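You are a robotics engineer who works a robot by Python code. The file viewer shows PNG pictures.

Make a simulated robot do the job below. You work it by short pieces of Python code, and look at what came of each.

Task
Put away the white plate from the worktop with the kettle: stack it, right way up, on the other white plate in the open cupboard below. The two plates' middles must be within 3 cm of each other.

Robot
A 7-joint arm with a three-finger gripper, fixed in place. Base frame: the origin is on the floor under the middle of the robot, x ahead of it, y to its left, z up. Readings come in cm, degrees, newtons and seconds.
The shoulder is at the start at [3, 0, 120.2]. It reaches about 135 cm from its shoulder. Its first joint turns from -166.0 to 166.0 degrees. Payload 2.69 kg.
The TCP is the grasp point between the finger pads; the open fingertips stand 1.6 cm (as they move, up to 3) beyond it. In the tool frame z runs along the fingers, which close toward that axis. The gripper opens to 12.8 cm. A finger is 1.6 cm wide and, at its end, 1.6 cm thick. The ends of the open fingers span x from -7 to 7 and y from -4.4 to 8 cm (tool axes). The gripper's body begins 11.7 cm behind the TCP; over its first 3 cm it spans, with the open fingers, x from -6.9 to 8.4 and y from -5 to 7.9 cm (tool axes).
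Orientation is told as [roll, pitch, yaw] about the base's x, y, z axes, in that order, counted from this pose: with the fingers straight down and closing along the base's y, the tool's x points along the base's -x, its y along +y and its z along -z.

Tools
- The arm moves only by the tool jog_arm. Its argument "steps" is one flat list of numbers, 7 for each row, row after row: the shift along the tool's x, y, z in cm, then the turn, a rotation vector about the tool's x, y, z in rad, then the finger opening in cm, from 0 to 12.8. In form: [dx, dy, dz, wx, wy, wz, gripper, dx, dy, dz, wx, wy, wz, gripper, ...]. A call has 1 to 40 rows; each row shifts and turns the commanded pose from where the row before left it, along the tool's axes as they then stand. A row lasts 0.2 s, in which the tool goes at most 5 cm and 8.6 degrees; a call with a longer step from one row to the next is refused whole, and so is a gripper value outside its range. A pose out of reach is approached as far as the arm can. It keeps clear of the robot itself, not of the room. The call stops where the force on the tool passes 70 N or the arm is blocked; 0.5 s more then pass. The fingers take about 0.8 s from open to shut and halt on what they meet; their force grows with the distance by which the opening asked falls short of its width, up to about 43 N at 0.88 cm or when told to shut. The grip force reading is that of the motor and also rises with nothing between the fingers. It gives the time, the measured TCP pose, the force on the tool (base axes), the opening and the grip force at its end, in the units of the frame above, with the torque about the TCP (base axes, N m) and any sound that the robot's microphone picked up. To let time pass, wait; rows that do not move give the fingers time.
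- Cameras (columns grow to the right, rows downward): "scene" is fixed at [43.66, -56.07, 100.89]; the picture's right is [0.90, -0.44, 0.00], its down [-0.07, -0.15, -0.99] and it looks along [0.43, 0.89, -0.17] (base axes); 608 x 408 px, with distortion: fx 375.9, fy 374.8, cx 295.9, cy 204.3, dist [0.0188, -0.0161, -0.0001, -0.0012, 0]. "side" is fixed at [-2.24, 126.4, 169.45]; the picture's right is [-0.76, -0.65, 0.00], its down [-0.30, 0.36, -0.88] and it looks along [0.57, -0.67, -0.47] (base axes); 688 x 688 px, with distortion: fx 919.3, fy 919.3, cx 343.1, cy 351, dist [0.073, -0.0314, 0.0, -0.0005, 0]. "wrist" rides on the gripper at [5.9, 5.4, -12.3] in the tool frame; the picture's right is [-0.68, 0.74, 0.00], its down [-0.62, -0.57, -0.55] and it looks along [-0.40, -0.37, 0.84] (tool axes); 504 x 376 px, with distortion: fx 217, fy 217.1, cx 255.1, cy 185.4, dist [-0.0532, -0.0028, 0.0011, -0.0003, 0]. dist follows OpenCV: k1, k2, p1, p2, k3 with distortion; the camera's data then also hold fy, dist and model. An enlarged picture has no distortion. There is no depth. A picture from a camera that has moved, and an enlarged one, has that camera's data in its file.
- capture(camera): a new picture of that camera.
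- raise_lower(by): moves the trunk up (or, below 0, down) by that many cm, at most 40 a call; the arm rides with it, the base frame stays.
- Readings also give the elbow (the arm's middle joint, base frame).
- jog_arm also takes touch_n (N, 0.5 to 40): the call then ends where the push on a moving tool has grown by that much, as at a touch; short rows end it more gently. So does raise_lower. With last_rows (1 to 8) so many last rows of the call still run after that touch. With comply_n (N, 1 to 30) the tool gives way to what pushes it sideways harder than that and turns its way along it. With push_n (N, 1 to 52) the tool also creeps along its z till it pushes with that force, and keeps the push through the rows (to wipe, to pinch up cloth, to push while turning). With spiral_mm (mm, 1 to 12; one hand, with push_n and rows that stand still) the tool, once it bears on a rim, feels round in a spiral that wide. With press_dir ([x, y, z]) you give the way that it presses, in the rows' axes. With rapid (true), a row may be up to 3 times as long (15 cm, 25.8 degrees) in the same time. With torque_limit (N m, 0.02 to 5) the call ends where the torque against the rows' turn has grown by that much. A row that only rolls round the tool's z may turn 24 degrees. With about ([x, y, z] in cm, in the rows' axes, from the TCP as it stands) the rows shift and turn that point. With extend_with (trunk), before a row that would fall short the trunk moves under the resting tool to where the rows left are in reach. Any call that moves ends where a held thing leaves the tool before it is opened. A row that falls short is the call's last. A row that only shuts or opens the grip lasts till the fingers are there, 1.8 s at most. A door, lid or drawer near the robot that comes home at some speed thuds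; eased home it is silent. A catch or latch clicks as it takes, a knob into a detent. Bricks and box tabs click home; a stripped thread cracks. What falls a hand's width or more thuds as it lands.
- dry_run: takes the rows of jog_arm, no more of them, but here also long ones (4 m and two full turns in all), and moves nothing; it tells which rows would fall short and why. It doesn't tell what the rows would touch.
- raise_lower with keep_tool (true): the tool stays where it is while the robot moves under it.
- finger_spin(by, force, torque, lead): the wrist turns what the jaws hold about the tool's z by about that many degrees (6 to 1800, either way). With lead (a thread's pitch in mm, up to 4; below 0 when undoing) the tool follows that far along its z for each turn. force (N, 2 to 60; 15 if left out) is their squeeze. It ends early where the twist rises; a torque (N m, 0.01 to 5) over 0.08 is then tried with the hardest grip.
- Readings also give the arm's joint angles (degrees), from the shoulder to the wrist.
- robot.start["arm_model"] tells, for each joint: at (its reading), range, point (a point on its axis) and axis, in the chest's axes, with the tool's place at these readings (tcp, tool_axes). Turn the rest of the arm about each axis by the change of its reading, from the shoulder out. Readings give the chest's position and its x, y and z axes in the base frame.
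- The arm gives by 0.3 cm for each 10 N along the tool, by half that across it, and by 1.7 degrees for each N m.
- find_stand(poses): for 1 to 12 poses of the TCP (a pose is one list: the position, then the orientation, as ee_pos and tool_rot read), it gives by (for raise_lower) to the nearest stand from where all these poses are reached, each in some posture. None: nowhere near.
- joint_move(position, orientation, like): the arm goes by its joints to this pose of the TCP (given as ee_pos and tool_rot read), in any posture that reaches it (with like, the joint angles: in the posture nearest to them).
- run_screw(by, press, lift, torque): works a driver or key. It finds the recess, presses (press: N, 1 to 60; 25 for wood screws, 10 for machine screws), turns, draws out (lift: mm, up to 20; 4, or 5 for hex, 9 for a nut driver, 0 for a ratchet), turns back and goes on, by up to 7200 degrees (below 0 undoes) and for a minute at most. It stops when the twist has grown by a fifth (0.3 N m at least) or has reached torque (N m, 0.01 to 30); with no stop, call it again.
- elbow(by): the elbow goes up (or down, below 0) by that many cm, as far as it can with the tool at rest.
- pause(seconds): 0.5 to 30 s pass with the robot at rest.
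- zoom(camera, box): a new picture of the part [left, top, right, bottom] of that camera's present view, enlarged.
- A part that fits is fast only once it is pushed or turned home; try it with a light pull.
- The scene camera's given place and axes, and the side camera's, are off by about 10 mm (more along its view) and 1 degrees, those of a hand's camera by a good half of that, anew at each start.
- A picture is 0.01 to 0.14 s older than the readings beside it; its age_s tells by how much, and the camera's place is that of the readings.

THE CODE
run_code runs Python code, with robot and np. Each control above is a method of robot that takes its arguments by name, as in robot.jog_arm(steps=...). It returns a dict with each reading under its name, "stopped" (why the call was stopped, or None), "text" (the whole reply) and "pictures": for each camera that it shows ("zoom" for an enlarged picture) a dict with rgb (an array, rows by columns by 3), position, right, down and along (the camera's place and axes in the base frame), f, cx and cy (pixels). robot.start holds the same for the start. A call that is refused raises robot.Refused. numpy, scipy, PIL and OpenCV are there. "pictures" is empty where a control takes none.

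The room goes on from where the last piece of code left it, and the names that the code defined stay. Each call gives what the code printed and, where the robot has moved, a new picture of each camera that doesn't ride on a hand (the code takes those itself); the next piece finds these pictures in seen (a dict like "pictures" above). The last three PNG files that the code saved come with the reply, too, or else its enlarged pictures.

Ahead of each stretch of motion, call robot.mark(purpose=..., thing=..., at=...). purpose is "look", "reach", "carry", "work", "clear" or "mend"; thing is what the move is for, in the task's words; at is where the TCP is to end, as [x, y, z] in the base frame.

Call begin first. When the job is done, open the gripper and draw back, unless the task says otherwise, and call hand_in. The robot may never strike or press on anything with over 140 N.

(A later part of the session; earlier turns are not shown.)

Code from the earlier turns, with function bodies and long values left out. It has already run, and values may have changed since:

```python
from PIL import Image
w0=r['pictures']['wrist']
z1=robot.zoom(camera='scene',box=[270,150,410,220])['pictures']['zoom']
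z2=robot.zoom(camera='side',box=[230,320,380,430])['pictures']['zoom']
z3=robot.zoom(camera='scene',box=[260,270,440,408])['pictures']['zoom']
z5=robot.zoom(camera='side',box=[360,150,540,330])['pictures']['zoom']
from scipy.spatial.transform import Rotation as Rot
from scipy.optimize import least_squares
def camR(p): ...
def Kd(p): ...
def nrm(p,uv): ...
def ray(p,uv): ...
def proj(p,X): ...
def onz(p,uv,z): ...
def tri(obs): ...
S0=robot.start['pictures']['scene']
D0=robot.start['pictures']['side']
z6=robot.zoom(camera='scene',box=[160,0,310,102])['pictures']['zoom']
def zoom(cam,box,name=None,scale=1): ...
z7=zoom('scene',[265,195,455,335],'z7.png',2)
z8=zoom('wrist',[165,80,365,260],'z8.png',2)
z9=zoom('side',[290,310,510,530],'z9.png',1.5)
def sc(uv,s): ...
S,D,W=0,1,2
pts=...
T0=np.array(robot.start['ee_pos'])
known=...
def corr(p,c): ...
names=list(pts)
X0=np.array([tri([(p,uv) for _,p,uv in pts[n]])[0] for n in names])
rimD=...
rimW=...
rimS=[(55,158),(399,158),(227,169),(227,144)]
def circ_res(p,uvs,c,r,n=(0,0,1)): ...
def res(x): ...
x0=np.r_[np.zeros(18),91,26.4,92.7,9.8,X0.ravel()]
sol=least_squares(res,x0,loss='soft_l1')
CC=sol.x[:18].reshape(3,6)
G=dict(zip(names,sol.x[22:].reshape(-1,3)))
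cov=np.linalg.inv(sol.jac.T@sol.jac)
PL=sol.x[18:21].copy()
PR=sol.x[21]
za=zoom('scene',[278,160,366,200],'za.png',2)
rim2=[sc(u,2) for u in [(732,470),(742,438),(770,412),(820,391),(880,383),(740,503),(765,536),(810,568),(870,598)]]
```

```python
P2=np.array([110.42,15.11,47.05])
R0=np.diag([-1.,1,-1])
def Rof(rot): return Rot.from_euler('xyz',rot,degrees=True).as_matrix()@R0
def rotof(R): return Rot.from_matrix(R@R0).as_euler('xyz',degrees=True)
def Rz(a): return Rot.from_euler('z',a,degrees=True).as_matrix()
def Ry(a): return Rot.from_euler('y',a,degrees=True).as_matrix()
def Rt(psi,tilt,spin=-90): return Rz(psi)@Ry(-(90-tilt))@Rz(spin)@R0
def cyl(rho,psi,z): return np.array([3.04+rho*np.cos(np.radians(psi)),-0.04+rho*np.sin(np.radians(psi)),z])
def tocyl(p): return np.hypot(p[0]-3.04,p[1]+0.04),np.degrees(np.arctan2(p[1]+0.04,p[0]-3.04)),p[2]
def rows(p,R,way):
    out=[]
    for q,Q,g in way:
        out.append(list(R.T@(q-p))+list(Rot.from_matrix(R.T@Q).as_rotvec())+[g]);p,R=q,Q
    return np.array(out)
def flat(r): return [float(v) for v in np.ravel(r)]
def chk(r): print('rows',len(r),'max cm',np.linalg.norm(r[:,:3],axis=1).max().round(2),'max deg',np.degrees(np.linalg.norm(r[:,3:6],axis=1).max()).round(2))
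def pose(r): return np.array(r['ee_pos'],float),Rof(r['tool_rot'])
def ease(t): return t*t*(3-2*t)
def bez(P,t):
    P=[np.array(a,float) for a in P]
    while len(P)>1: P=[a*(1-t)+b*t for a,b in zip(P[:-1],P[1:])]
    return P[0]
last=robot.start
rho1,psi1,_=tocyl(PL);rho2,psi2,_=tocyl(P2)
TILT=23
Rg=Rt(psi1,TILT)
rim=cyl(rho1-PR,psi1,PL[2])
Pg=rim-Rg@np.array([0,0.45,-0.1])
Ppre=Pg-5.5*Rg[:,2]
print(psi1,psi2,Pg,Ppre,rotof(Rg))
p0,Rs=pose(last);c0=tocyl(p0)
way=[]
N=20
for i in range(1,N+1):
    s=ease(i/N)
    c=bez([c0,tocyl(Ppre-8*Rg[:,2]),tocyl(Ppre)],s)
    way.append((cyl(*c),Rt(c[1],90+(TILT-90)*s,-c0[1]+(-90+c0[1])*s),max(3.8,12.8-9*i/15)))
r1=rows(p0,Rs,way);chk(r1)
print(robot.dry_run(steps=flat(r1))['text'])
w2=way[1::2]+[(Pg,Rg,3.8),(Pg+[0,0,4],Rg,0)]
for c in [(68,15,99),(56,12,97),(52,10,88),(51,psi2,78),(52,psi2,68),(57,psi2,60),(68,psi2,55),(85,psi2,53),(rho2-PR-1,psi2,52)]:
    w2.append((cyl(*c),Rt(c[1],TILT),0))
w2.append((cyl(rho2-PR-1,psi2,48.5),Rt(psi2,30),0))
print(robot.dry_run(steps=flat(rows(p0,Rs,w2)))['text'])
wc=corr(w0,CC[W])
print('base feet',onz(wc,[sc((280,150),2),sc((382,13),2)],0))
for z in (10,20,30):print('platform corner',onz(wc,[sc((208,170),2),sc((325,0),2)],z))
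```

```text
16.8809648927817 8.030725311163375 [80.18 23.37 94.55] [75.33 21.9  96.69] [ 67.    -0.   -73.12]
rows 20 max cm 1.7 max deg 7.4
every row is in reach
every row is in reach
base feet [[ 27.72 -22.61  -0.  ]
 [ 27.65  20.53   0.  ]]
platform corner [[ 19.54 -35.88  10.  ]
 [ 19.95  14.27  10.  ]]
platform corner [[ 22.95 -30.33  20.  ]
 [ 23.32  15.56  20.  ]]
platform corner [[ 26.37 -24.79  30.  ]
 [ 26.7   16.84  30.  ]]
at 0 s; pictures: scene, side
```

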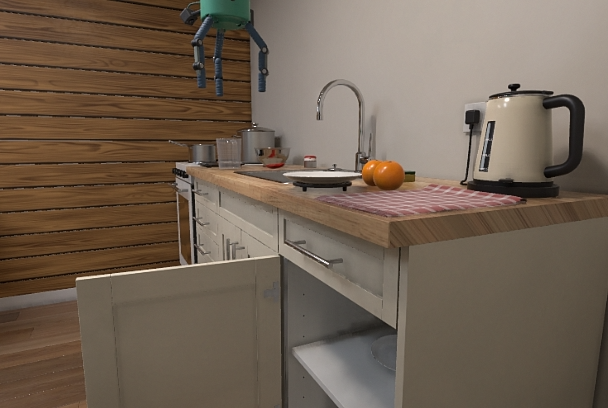

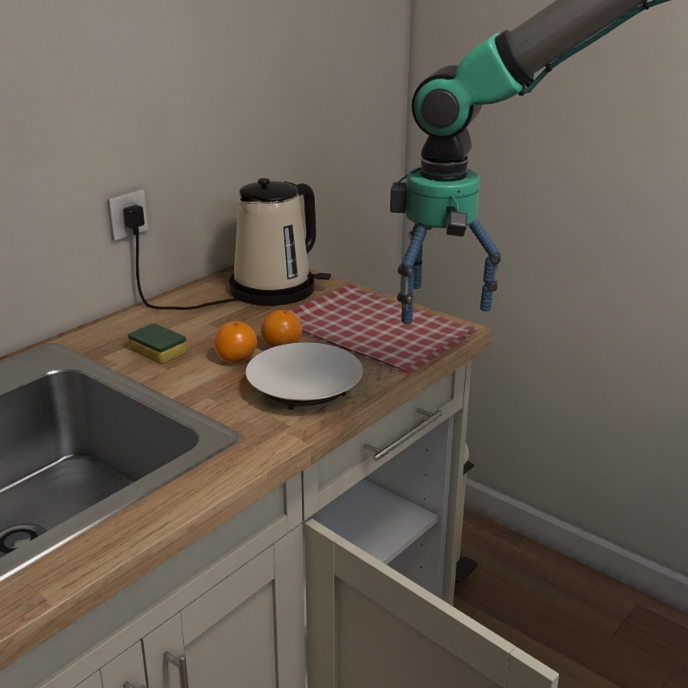

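```python
robot.mark(purpose='reach',thing='white plate on the worktop',at=[float(v) for v in Pg])
last=robot.jog_arm(steps=flat(r1));print(last['text'])
L1=last
zd=zoom('scene',[220,135,340,215],'zd.png',2)
ze=zoom('side',[300,310,450,460],'ze.png',1.5)
w1=robot.capture(camera='wrist')['pictures']['wrist']
zf=zoom('wrist',[130,90,400,290],'zf.png',2)
```

```text
t: 4.4
ee_pos: [75.3, 21.8, 96.59]
tool_rot: [66.9, -0.3, -72.9]
ft_force: [0.5, -0.3, 0.1]
ft_torque: [-0.01, 0.03, -0.03]
opening: 3.8
finger_force: 0.1
joint angles: [-16.7, 16.4, 44.2, 106.5, -0.3, -54.0, 89.8]
elbow: [35.6, 9.5, 156.19]
joints allow a turn about the tool's z of: [80.0, -260.0]
trunk travel left (down, up): [-14.9, 20.1]
chest position: [0.05, -0.03, 120.2]
chest axes: [[1.0, 0.0, 0.0], [0.0, 1.0, -0.0001], [0.0, 0.0001, 1.0]]
at 4 s; pictures: scene, side, zd.png, ze.png, zf.png
```

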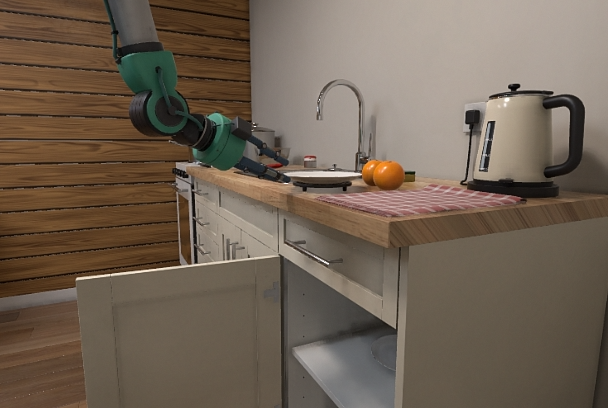

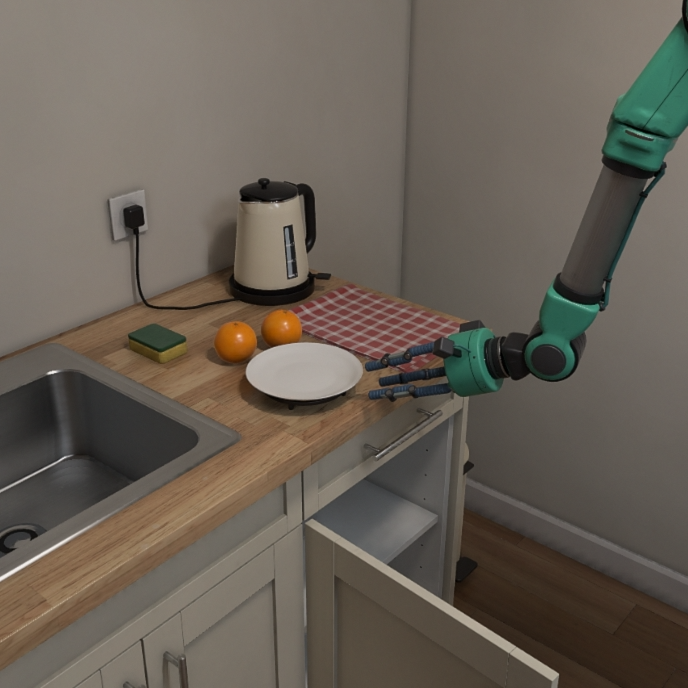

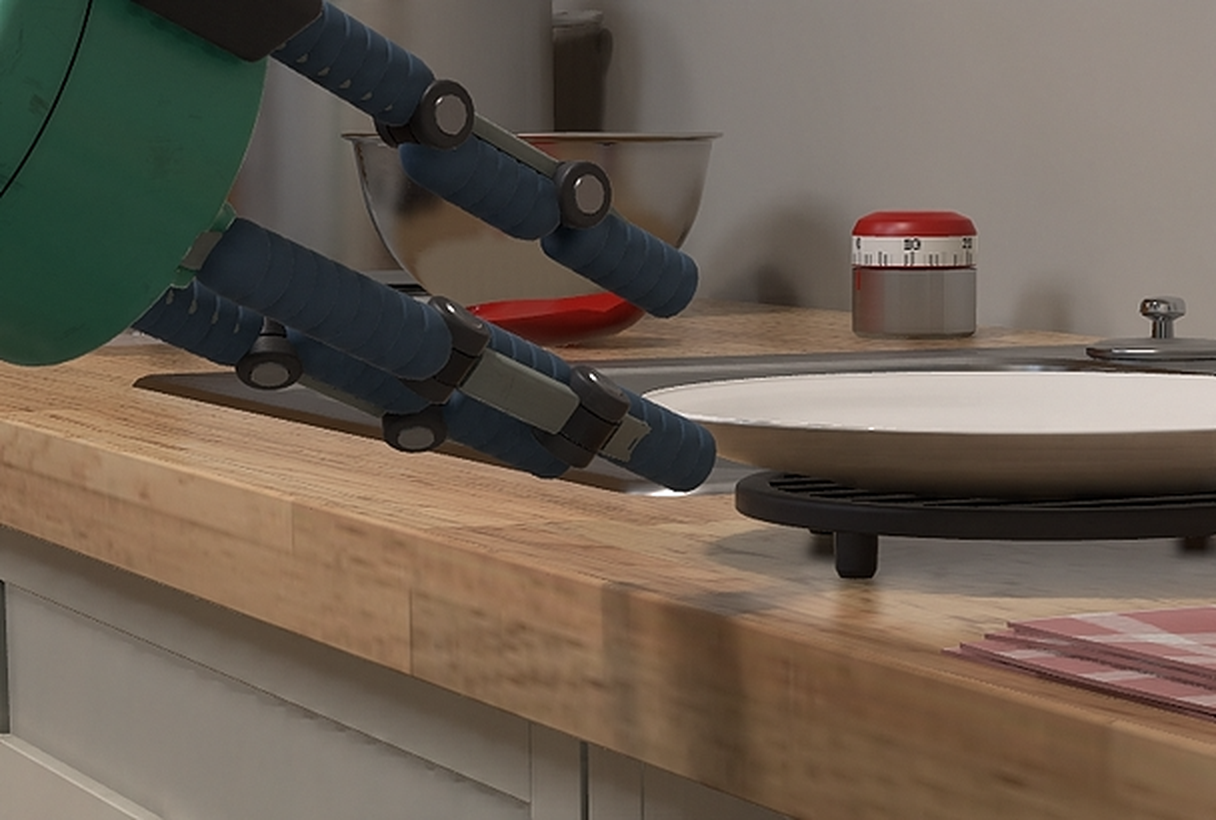

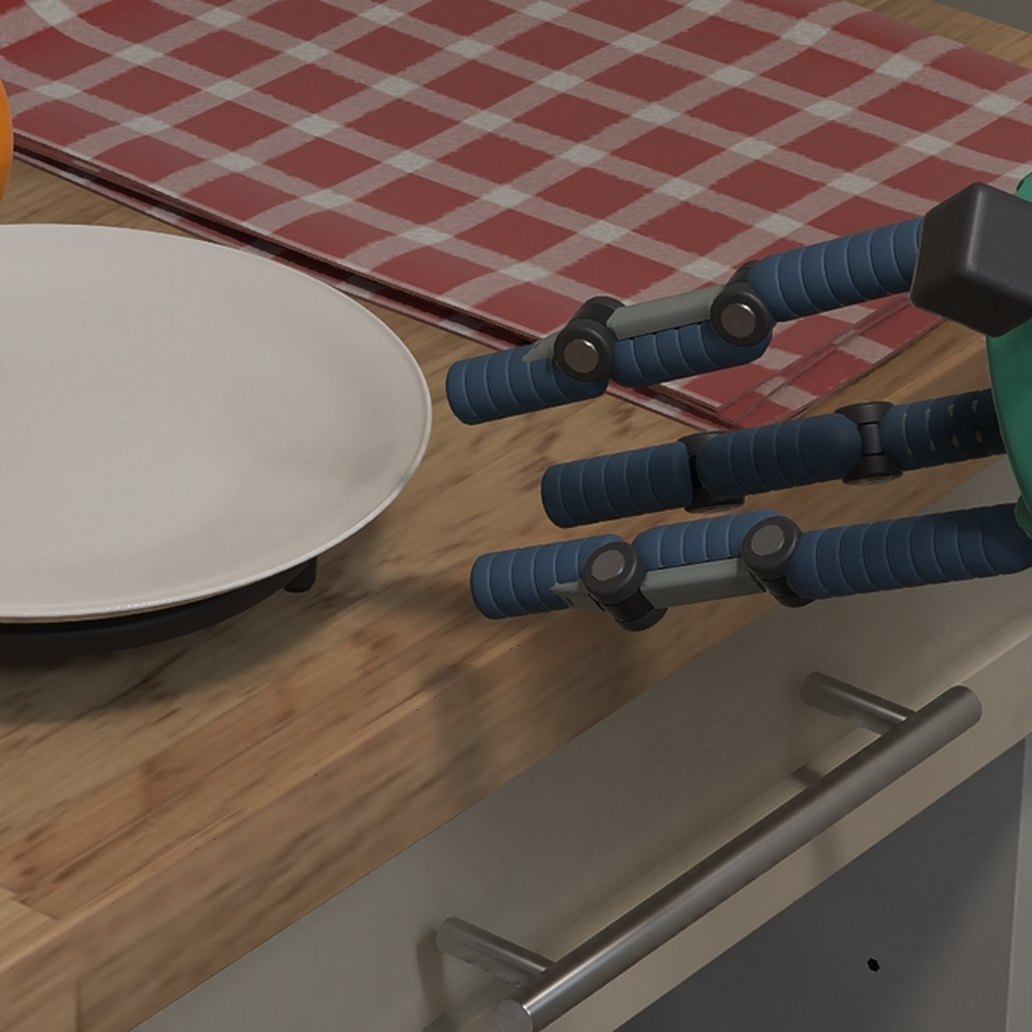

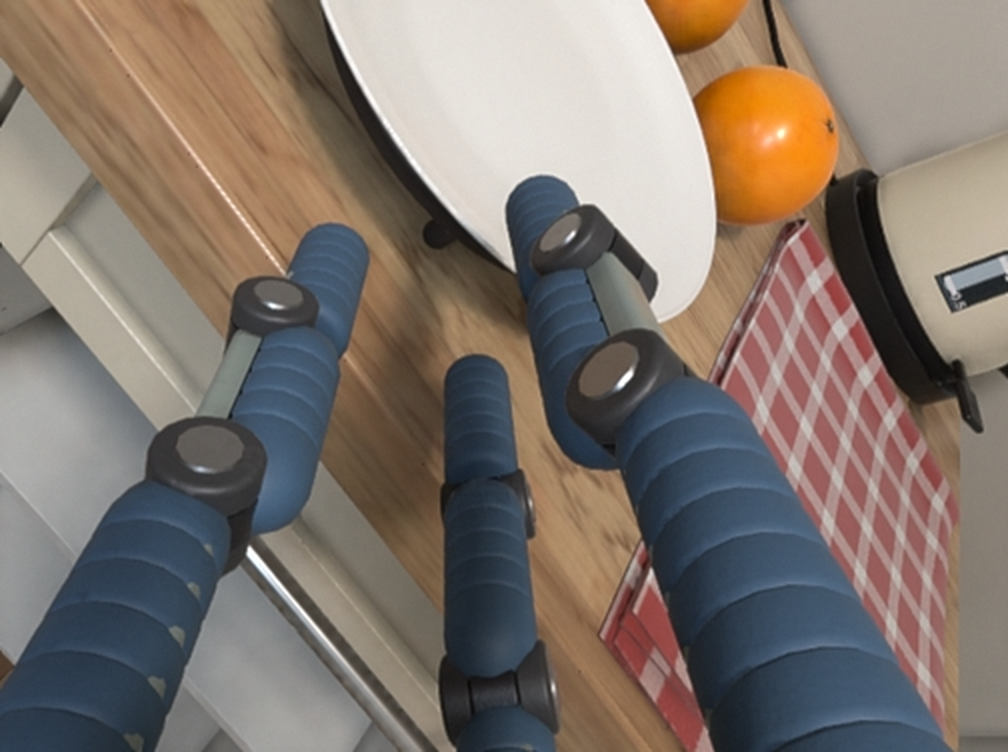

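```python
p,R=pose(last)
zdc,zec=corr(zd,CC[S]),corr(ze,CC[D])
for n,a,b in [('top',(684,289),(452,394)),('right',(703,461),(548,497)),('left',(562,449),(476,587))]:
    X,e=tri([(zdc,sc(a,2)),(zec,sc(b,1.5))]);print(n,X,R.T@(X-p),np.round(e,2))
print('rim in tool',R.T@(rim-p))
# trivet feet
X,e=tri([(zdc,sc((856,576),2)),(zec,sc((300,584),1.5))]);print('foot',X,e)
def wcorr(pic,R):
    c=np.r_[R@R0.T@CC[W][:3],R@R0.T@CC[W][3:]]
    return corr(pic,c)
for q in (zf,wcorr(zf,R)):
    uv=[sc(u,2) for u in [(324,0),(345,60),(385,128),(440,198),(500,258),(680,313),(706,280),(716,220),(706,150),(680,70),(645,0)]]
    s=least_squares(lambda x:circ_res(q,uv,x,PR),PL);print(s.x,s.fun)
    print(proj(q,[p+R@np.array(v) for v in [(0,2.7,2.9),(2.34,-1.35,2.9),(-2.34,-1.35,2.9)]])*2)
```

```text
top [78.96 23.19 98.02] [0.25 2.86 3.03] [0.01 0.01]
right [78.14 20.43 94.35] [-2.13 -1.16  3.01] [0.03 0.03]
left [76.69 24.99 94.37] [ 2.66 -1.14  2.95] [0.02 0.02]
rim in tool [0.07 0.58 5.42]
foot [83.44 23.41 91.19] [np.float64(0.01248899563796408), np.float64(0.012488995638004532)]
[90.39 26.31 93.94] [-0.56  1.51  0.68 -0.82 -1.31  0.15  0.68  0.42 -0.29 -0.35 -0.78]
[[567.27 211.93]
 [350.05 256.77]
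 [494.99 388.41]]
[89.82 26.17 94.89] [-1.42  1.25  0.95 -0.15 -0.5  -0.32  0.18  0.31 -0.03  0.18 -0.16]
[[546.63 214.01]
 [337.66 259.35]
 [480.07 385.33]]
at 4 s; pictures: none, as the robot has not moved
```

```python
off=R@np.array([0.26,0.19,0.03])
CC[S][:3]-=off;CC[D][:3]-=off;PL=PL-off;P2=P2-off
rho1,psi1,_=tocyl(PL);rho2,psi2,_=tocyl(P2)
Rg=Rt(psi1,TILT);rim=cyl(rho1-PR,psi1,PL[2])
Pg=rim-Rg@np.array([0,0.35,-0.05])
print(PL,P2,Pg)
def slerp(A,B,s): return A@Rot.from_rotvec(Rot.from_matrix(A.T@B).as_rotvec()*s).as_matrix()
N=10
way=[(p+(Pg-p)*ease(i/N),slerp(R,Rg,ease(i/N)),3.4) for i in range(1,N+1)]
r2=rows(p,R,way);chk(r2)
robot.mark(purpose='reach',thing='white plate on the worktop',at=[float(v) for v in Pg])
last=robot.jog_arm(steps=flat(r2),touch_n=5);print(last['text'])
zd=zoom('scene',[255,145,365,210],'zd.png',2)
ze=zoom('side',[270,320,400,450],'ze.png',1.5)
zf=zoom('wrist',[130,90,400,290],'zf.png',2)
```

```text
[89.72 25.99 94.84] [110.4   14.83  46.89] [80.14 23.12 94.5 ]
rows 10 max cm 0.8 max deg 0.07
t: 7.6
ee_pos: [80.14, 23.06, 94.46]
tool_rot: [67.2, 0.1, -73.4]
ft_force: [0.4, -0.2, -0.4]
ft_torque: [0.0, 0.03, -0.02]
opening: 3.4
finger_force: 0.1
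joint angles: [-16.7, 21.8, 43.2, 100.0, 0.0, -52.1, 90.1]
elbow: [38.87, 10.82, 153.57]
joints allow a turn about the tool's z of: [80.0, -260.0]
trunk travel left (down, up): [-14.9, 20.1]
chest position: [0.06, -0.04, 120.2]
chest axes: [[1.0, 0.0, -0.0002], [0.0, 1.0, 0.0], [0.0002, 0.0, 1.0]]
at 8 s; pictures: scene, side, zd.png, ze.png, zf.png
```

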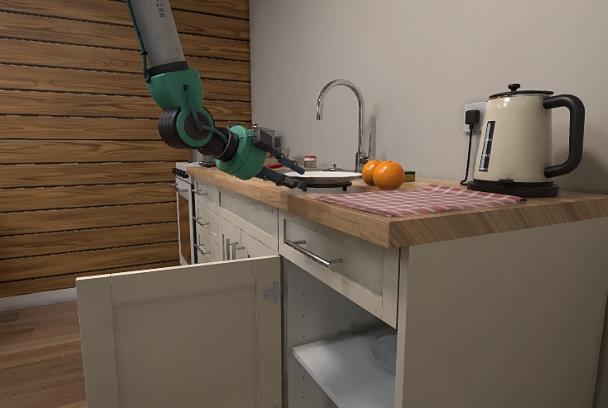

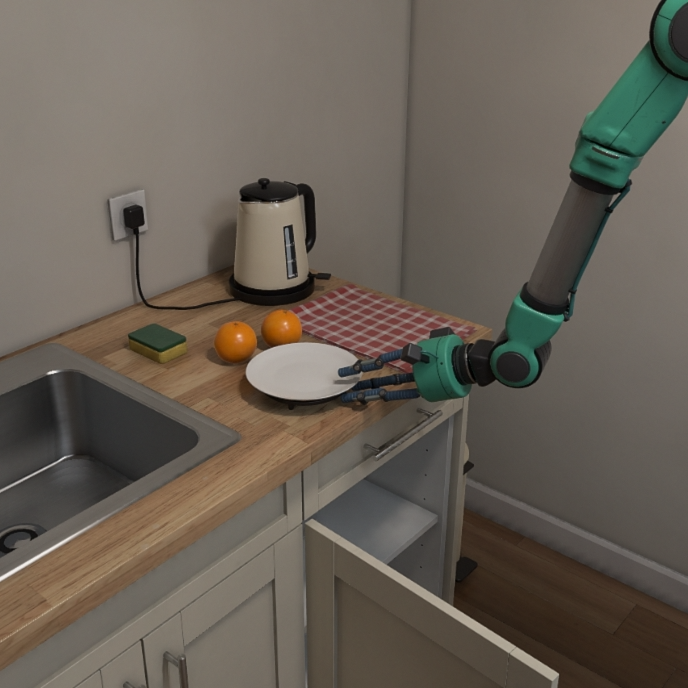

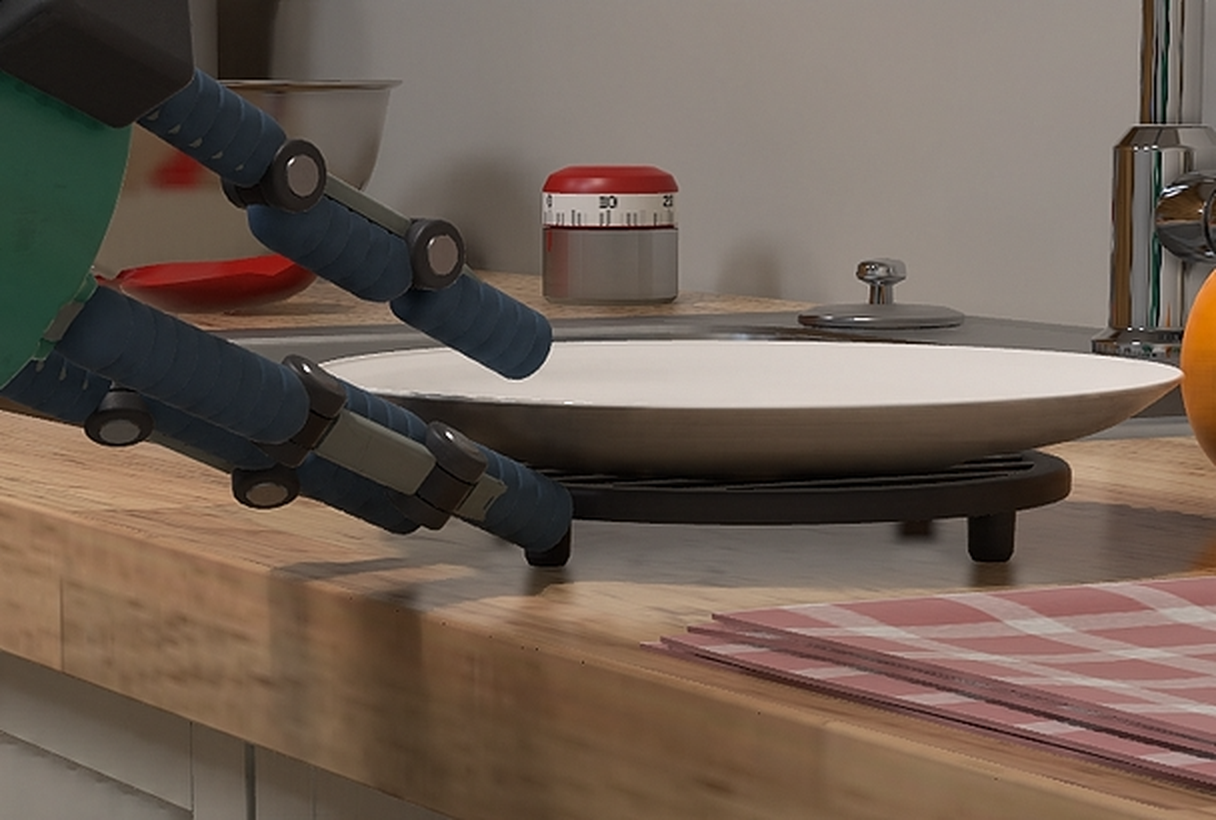

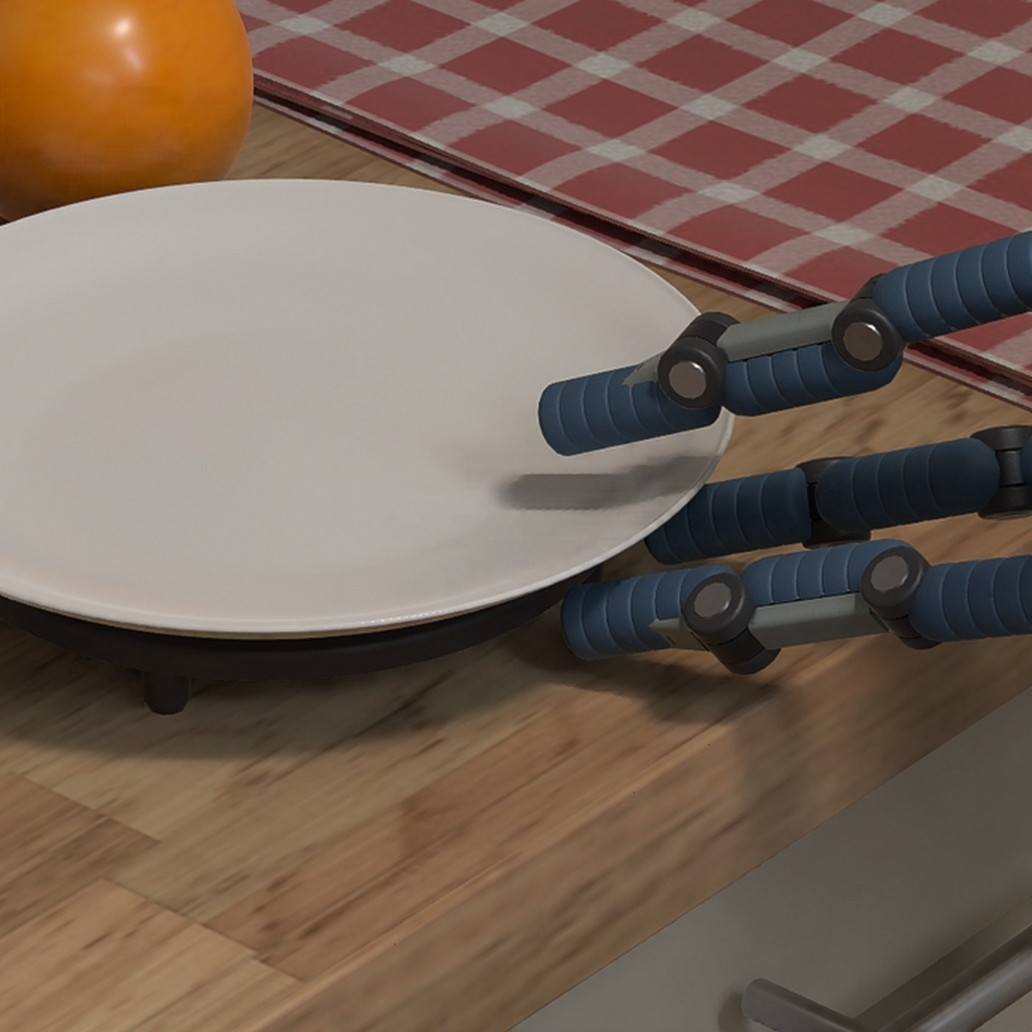

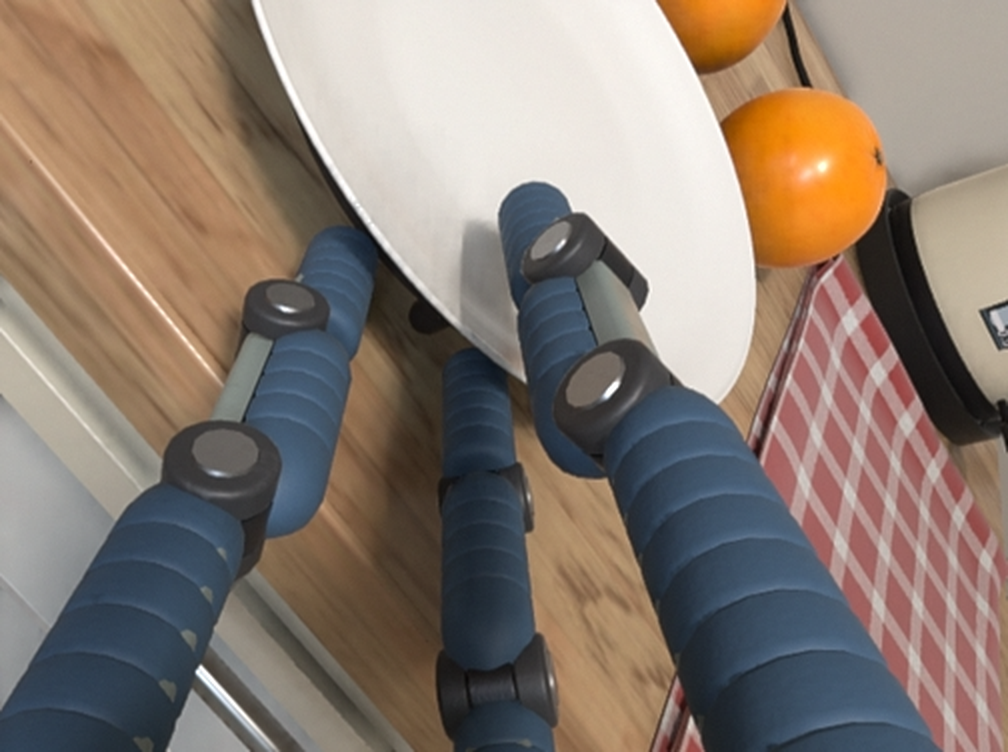

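```python
F0=np.array(last['ft_force']);M0=np.array(last['ft_torque'])
last=robot.jog_arm(steps=flat([[0]*6+[g] for g in (2.6,1.8,0,0,0)]));print(last['text'])
zd=zoom('scene',[255,145,365,210],'zd.png',2)
ze=zoom('side',[235,295,405,465],'ze.png',1.5)
zf=zoom('wrist',[130,90,400,290],'zf.png',2)
```

```text
t: 9.1
ee_pos: [80.17, 23.08, 94.49]
tool_rot: [67.2, 0.2, -73.4]
ft_force: [-0.7, -0.4, -0.7]
mean force: [-0.07, -0.21, -0.03]
ft_torque: [0.03, 0.05, 0.01]
opening: 1.04
finger_force: 42.5
joint angles: [-16.7, 21.8, 43.1, 99.9, -0.1, -52.1, 90.3]
elbow: [38.44, 10.69, 153.44]
joints allow a turn about the tool's z of: [80.0, -260.0]
trunk travel left (down, up): [-14.9, 20.1]
chest position: [0.06, -0.04, 120.2]
chest axes: [[1.0, 0.0, -0.0001], [0.0, 1.0, -0.0001], [0.0001, 0.0001, 1.0]]
at 9 s; pictures: scene, side, zd.png, ze.png, zf.png
```

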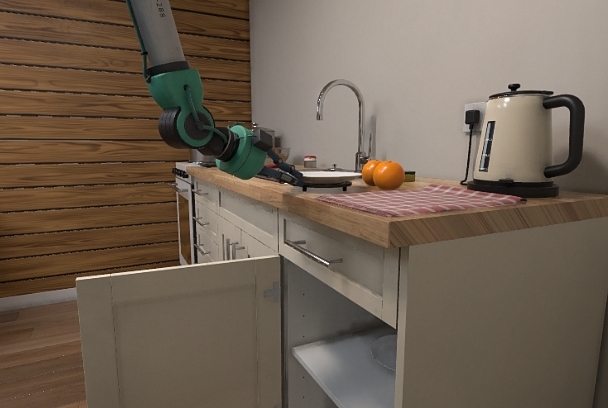

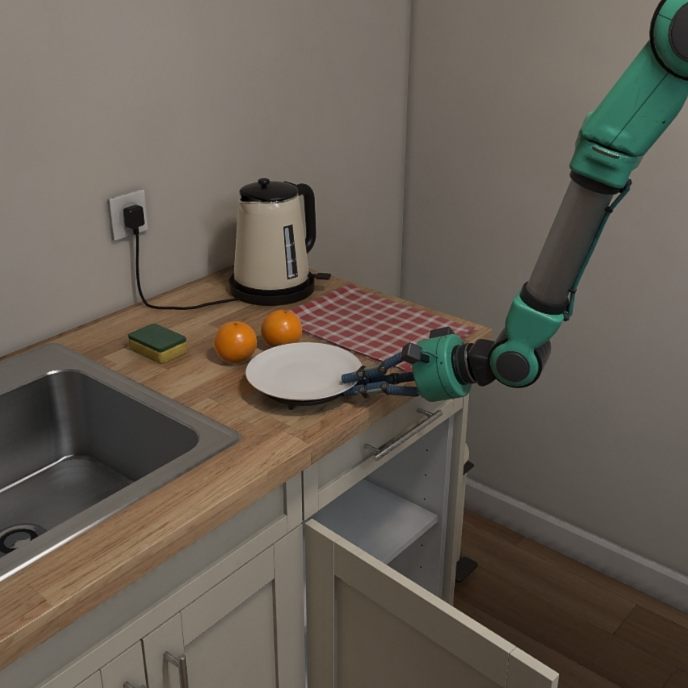

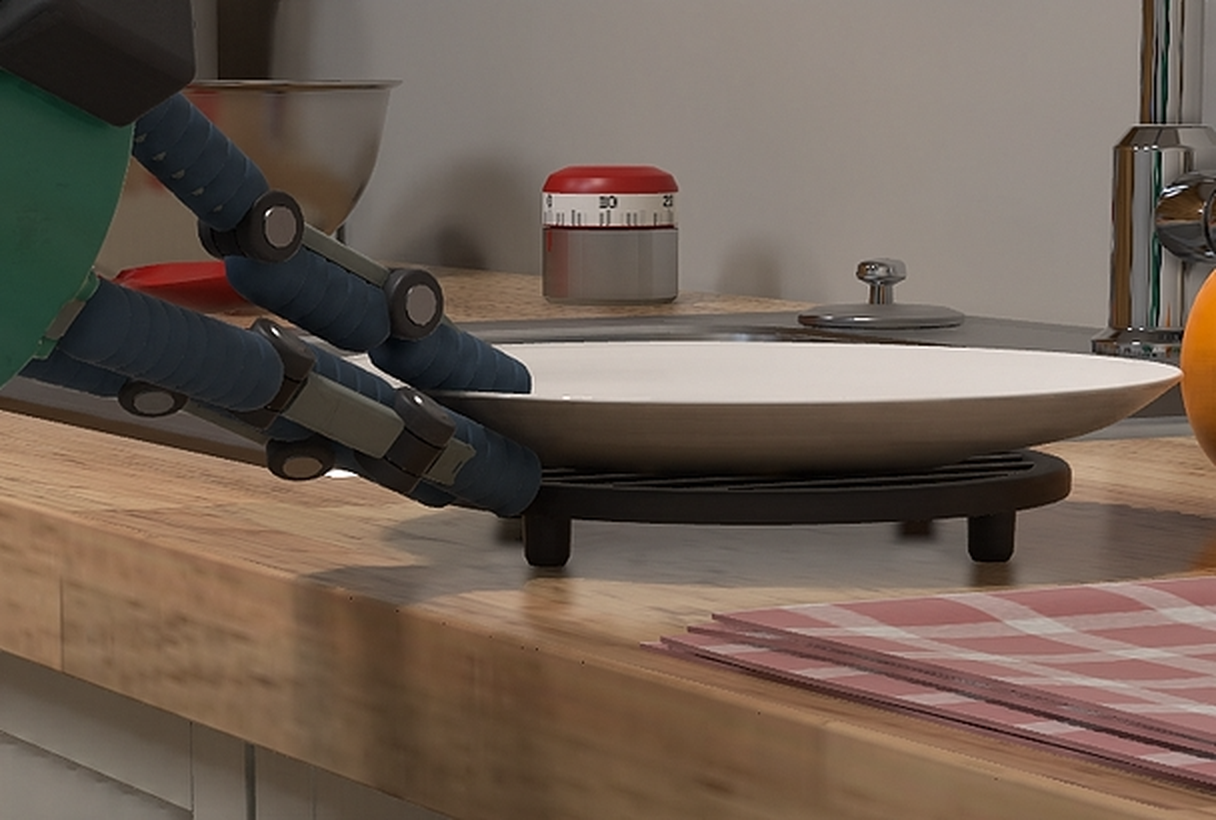

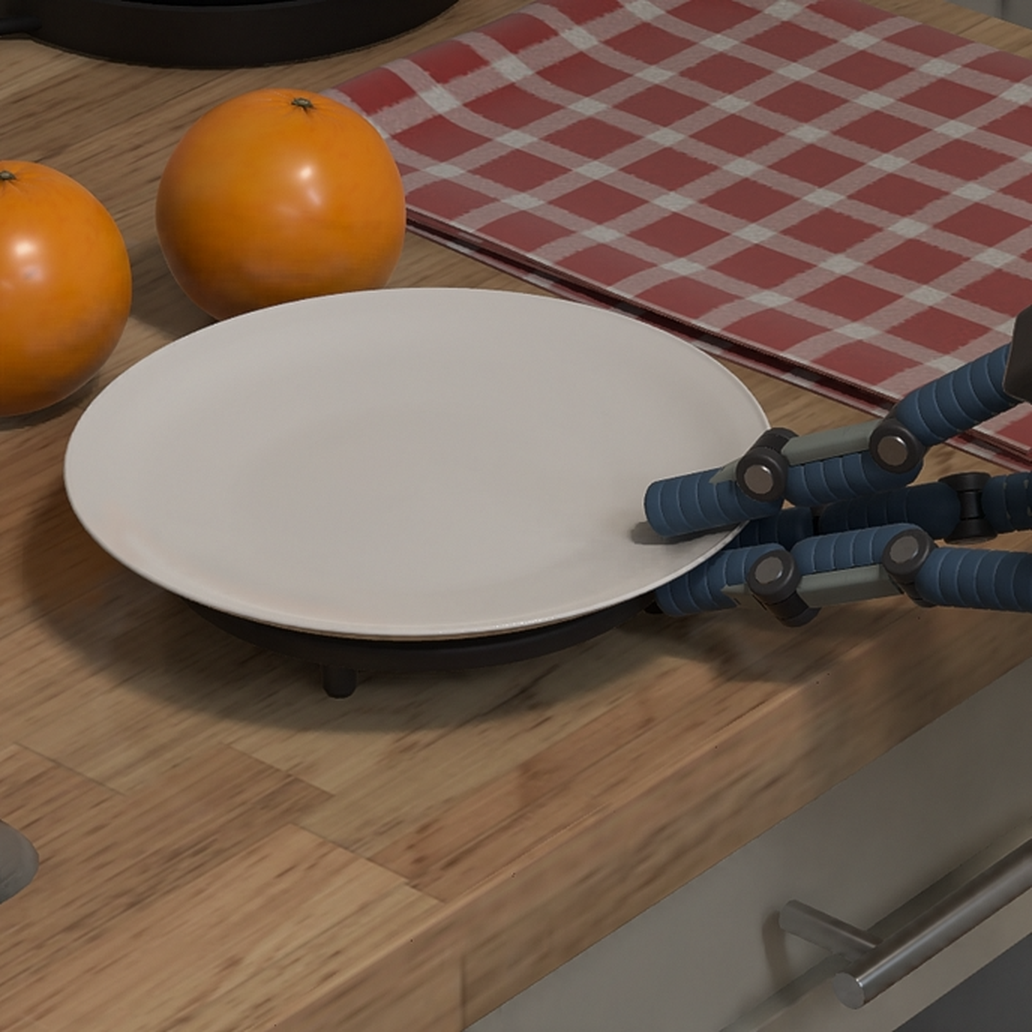

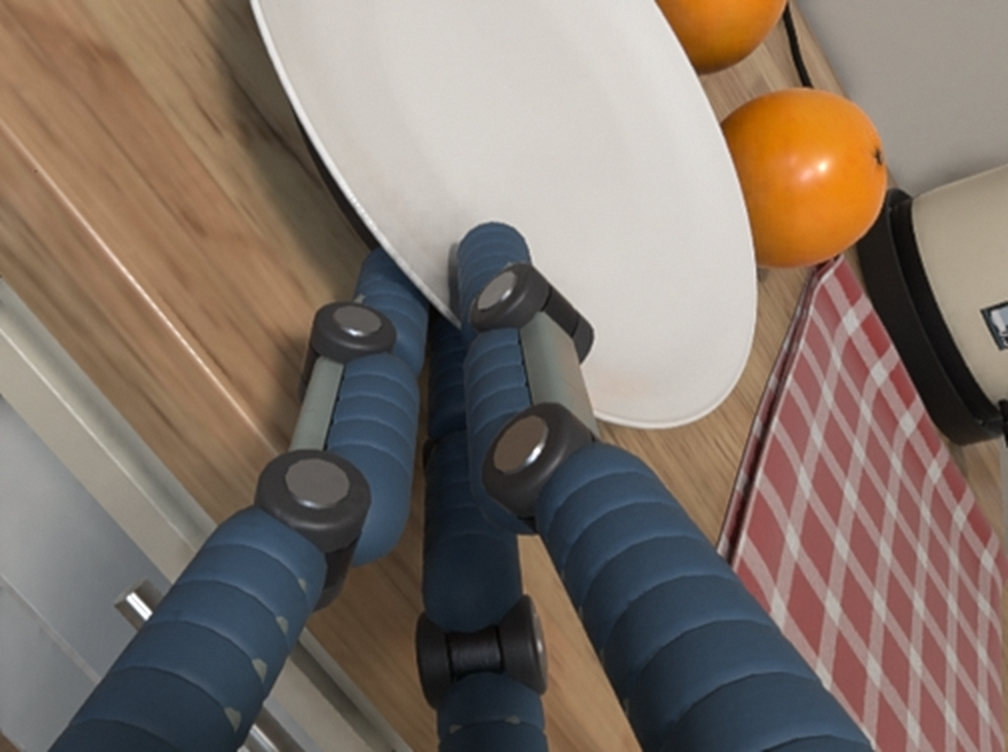

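```python
Pplace=cyl(rho2-PR-0.8,psi2,49)
robot.mark(purpose='carry',thing='white plate',at=[float(v) for v in Pplace])
p,R=pose(last)
Pl=p+np.array([-0.5,-0.15,3.5])
N=6
way=[(p+(Pl-p)*ease(i/N),R,0) for i in range(1,N+1)]
last=robot.jog_arm(steps=flat(rows(p,R,way)));print(last['text'])
zd=zoom('scene',[255,135,365,200],'zd.png',2)
ze=zoom('side',[235,280,405,450],'ze.png',1.5)
zf=zoom('wrist',[130,40,400,240],'zf.png',2)
```

```text
t: 10.7
ee_pos: [79.65, 23.15, 97.96]
tool_rot: [67.1, 0.3, -73.4]
ft_force: [-0.1, 0.3, -3.7]
ft_torque: [-0.11, 0.32, 0.01]
opening: 1.04
finger_force: 42.6
joint angles: [-16.8, 18.1, 42.1, 102.3, 0.1, -49.6, 90.3]
elbow: [36.25, 10.06, 156.22]
joints allow a turn about the tool's z of: [80.0, -260.0]
trunk travel left (down, up): [-14.9, 20.1]
chest position: [0.05, -0.04, 120.21]
chest axes: [[1.0, 0.0, -0.0001], [0.0, 1.0, -0.0001], [0.0001, 0.0001, 1.0]]
at 11 s; pictures: scene, side, zd.png, ze.png, zf.png
```

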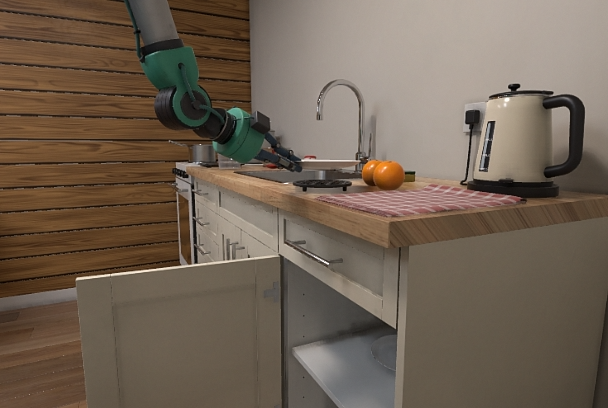

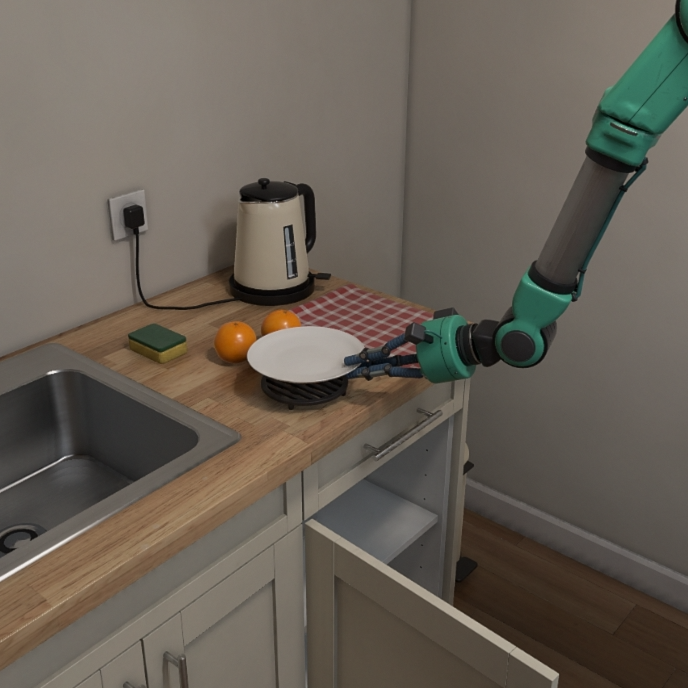

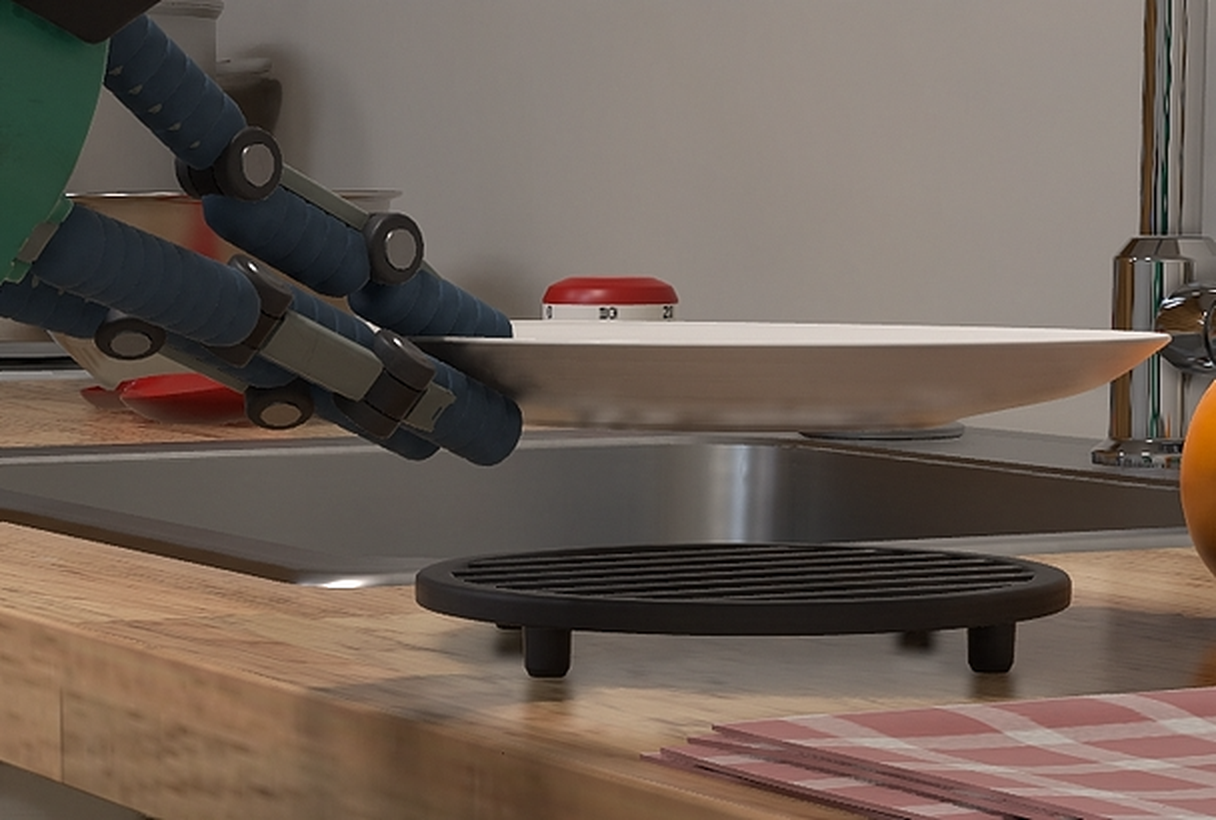

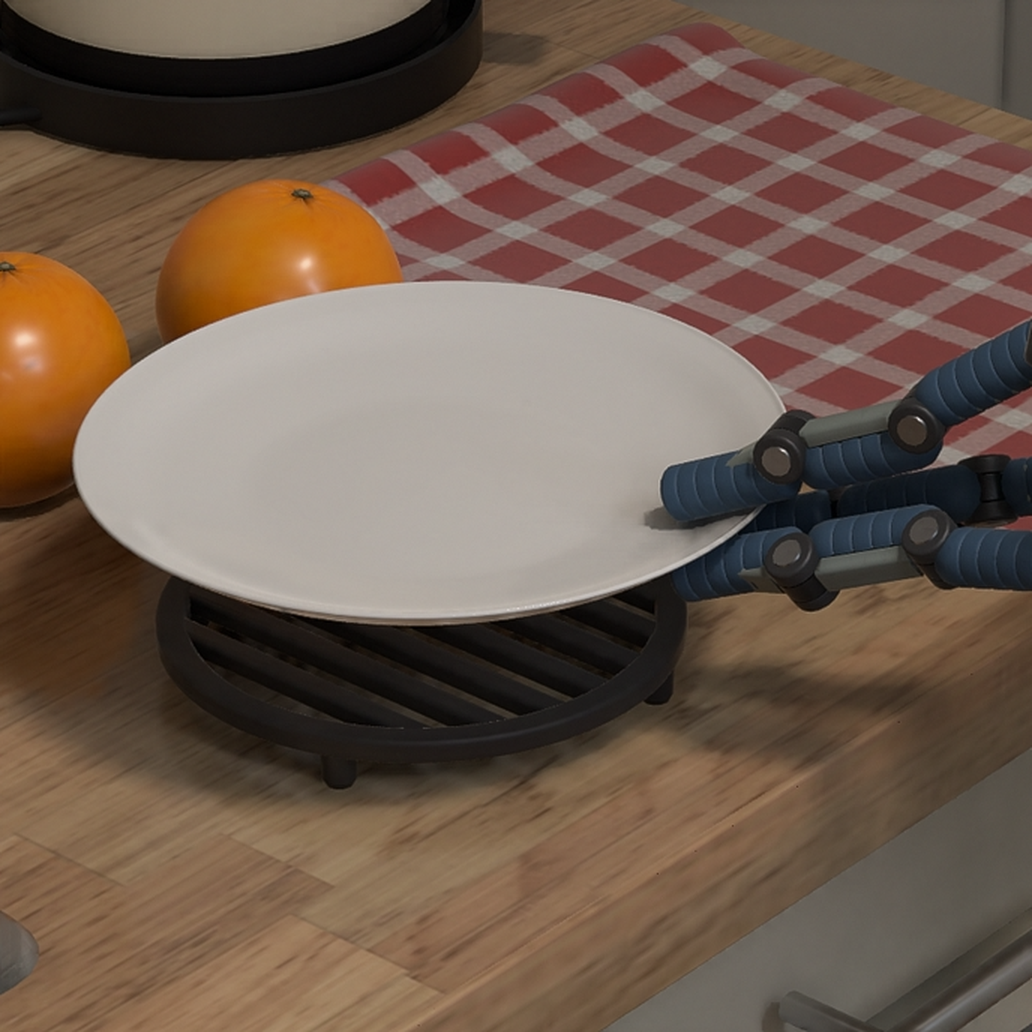

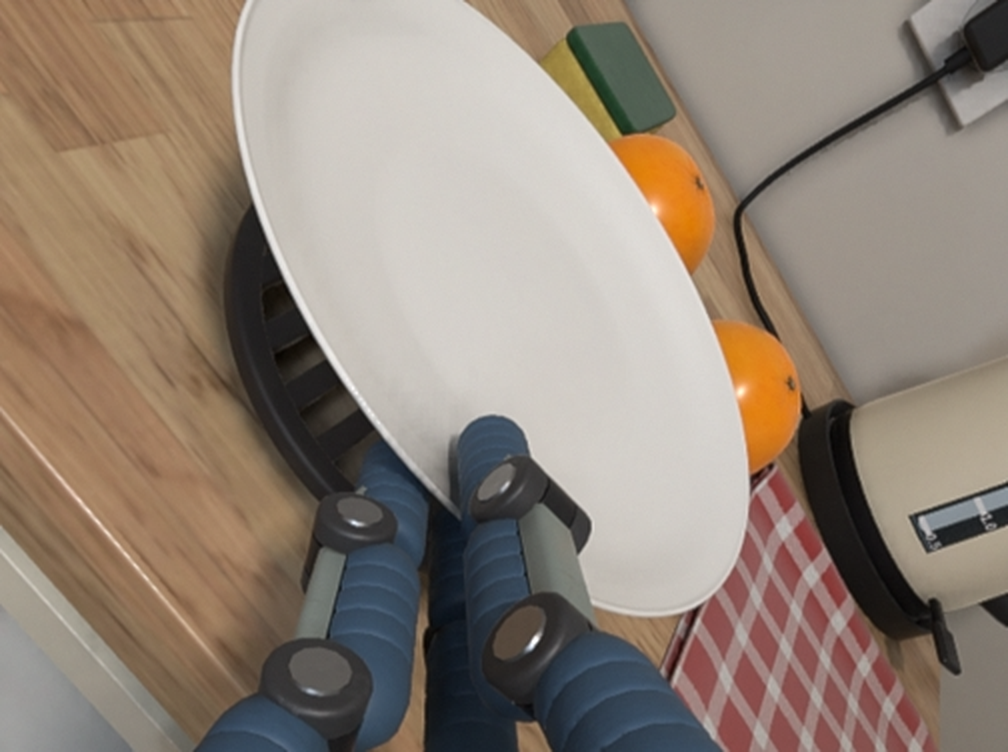

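```python
p,R=pose(last)
zdc,zec=corr(zd,CC[S]),corr(ze,CC[D])
uD=[sc(u,1.5) for u in [(73,460),(100,396),(160,347),(280,301),(450,281),(600,295),(700,331),(770,383),(720,544),(640,583),(520,612),(400,620),(280,610),(170,573),(100,523)]]
uS=[sc(u,2) for u in [(1171,338),(800,344),(550,341),(1050,343),(700,320),(1000,326)]]
def fitplate(obs,x0):
    s=least_squares(lambda x:np.concatenate([circ_res(q,u,x[:3],PR,(x[3],x[4],1)) for q,u in obs]),x0);return s
s=fitplate([(zec,uD),(zdc,uS)],np.r_[PL+[0,0,3.4],0,0]);print(s.x[:3],np.degrees(s.x[3:]),s.fun)
n=np.r_[s.x[3:],1];n/=np.linalg.norm(n)
cT=R.T@(s.x[:3]-p);nT=R.T@n;print('in tool',cT,nT,np.degrees(np.arctan2(-nT[2],nT[1])))
zf_hold=zf
from scipy.interpolate import CubicSpline
c0=tocyl(p)
K=np.array([c0,(66,14.5,98.6),(55,12,96.3),(50,10,88),(50,8.8,78),(53,psi2+0.2,68),(60,psi2,60),(70,psi2,55.5),(82,psi2,53.3)])
XK=np.array([cyl(*c) for c in K]);u=np.r_[0,np.cumsum(np.linalg.norm(np.diff(XK,axis=0),axis=1))]
cs=CubicSpline(u/u[-1],K,bc_type='natural')
def trap(N,a):
    v=np.array([ease(min(1,(i+0.5)/a,(N-i-0.5)/a)) for i in range(N)]);return np.cumsum(v)/v.sum()
way=[]
for t in trap(36,6):
    c=cs(t);way.append((cyl(*c),Rt(c[1],TILT),0))
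r3=rows(p,R,way);chk(r3)
for q,Q,g in way[::2]: print(q,'plate centre',q+Q@cT)
print(robot.dry_run(steps=flat(r3))['text'])
```

```text
[89.27 25.85 98.16] [0.73 0.64] [-0.75 -0.86  0.13  0.39  0.23  0.83 -0.83 -0.97 -0.69 -0.15  0.03  0.38  1.67 -0.1  -0.75  1.05 -0.2  -0.76  0.33  1.42  0.22]
in tool [-0.16  4.07  9.12] [ 0.01  0.93 -0.37] 22.015503430025362
rows 36 max cm 3.15 max deg 0.68
[79.6  23.12 97.96] plate centre [89.21 25.86 98.15]
[78.23 22.37 98.07] plate centre [87.85 25.07 98.25]
[74.41 20.33 98.34] plate centre [84.06 22.91 98.52]
[69.11 17.59 98.57] plate centre [78.8  20.01 98.76]
[63.52 14.77 98.5 ] plate centre [73.26 16.98 98.68]
[58.26 12.13 97.19] plate centre [68.05 14.12 97.38]
[54.32 10.02 93.39] plate centre [64.16 11.78 93.57]
[52.23  8.6  87.74] plate centre [62.1  10.16 87.92]
[51.98  7.86 81.77] plate centre [61.86  9.29 81.95]
[52.86  7.5  75.8 ] plate centre [62.76  8.84 75.99]
[54.57  7.38 70.03] plate centre [64.48  8.64 70.21]
[57.55  7.59 64.81] plate centre [67.46  8.81 64.99]
[61.79  8.1  60.51] plate centre [71.7   9.31 60.7 ]
[66.92  8.8  57.45] plate centre [76.83 10.01 57.63]
[72.56  9.59 55.45] plate centre [82.47 10.8  55.63]
[78.32 10.39 54.2 ] plate centre [88.24 11.6  54.38]
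[82.64 10.99 53.53] plate centre [92.55 12.2  53.71]
[84.21 11.2  53.31] plate centre [94.12 12.41 53.49]
every row is in reach
at 11 s; pictures: scene, side
```

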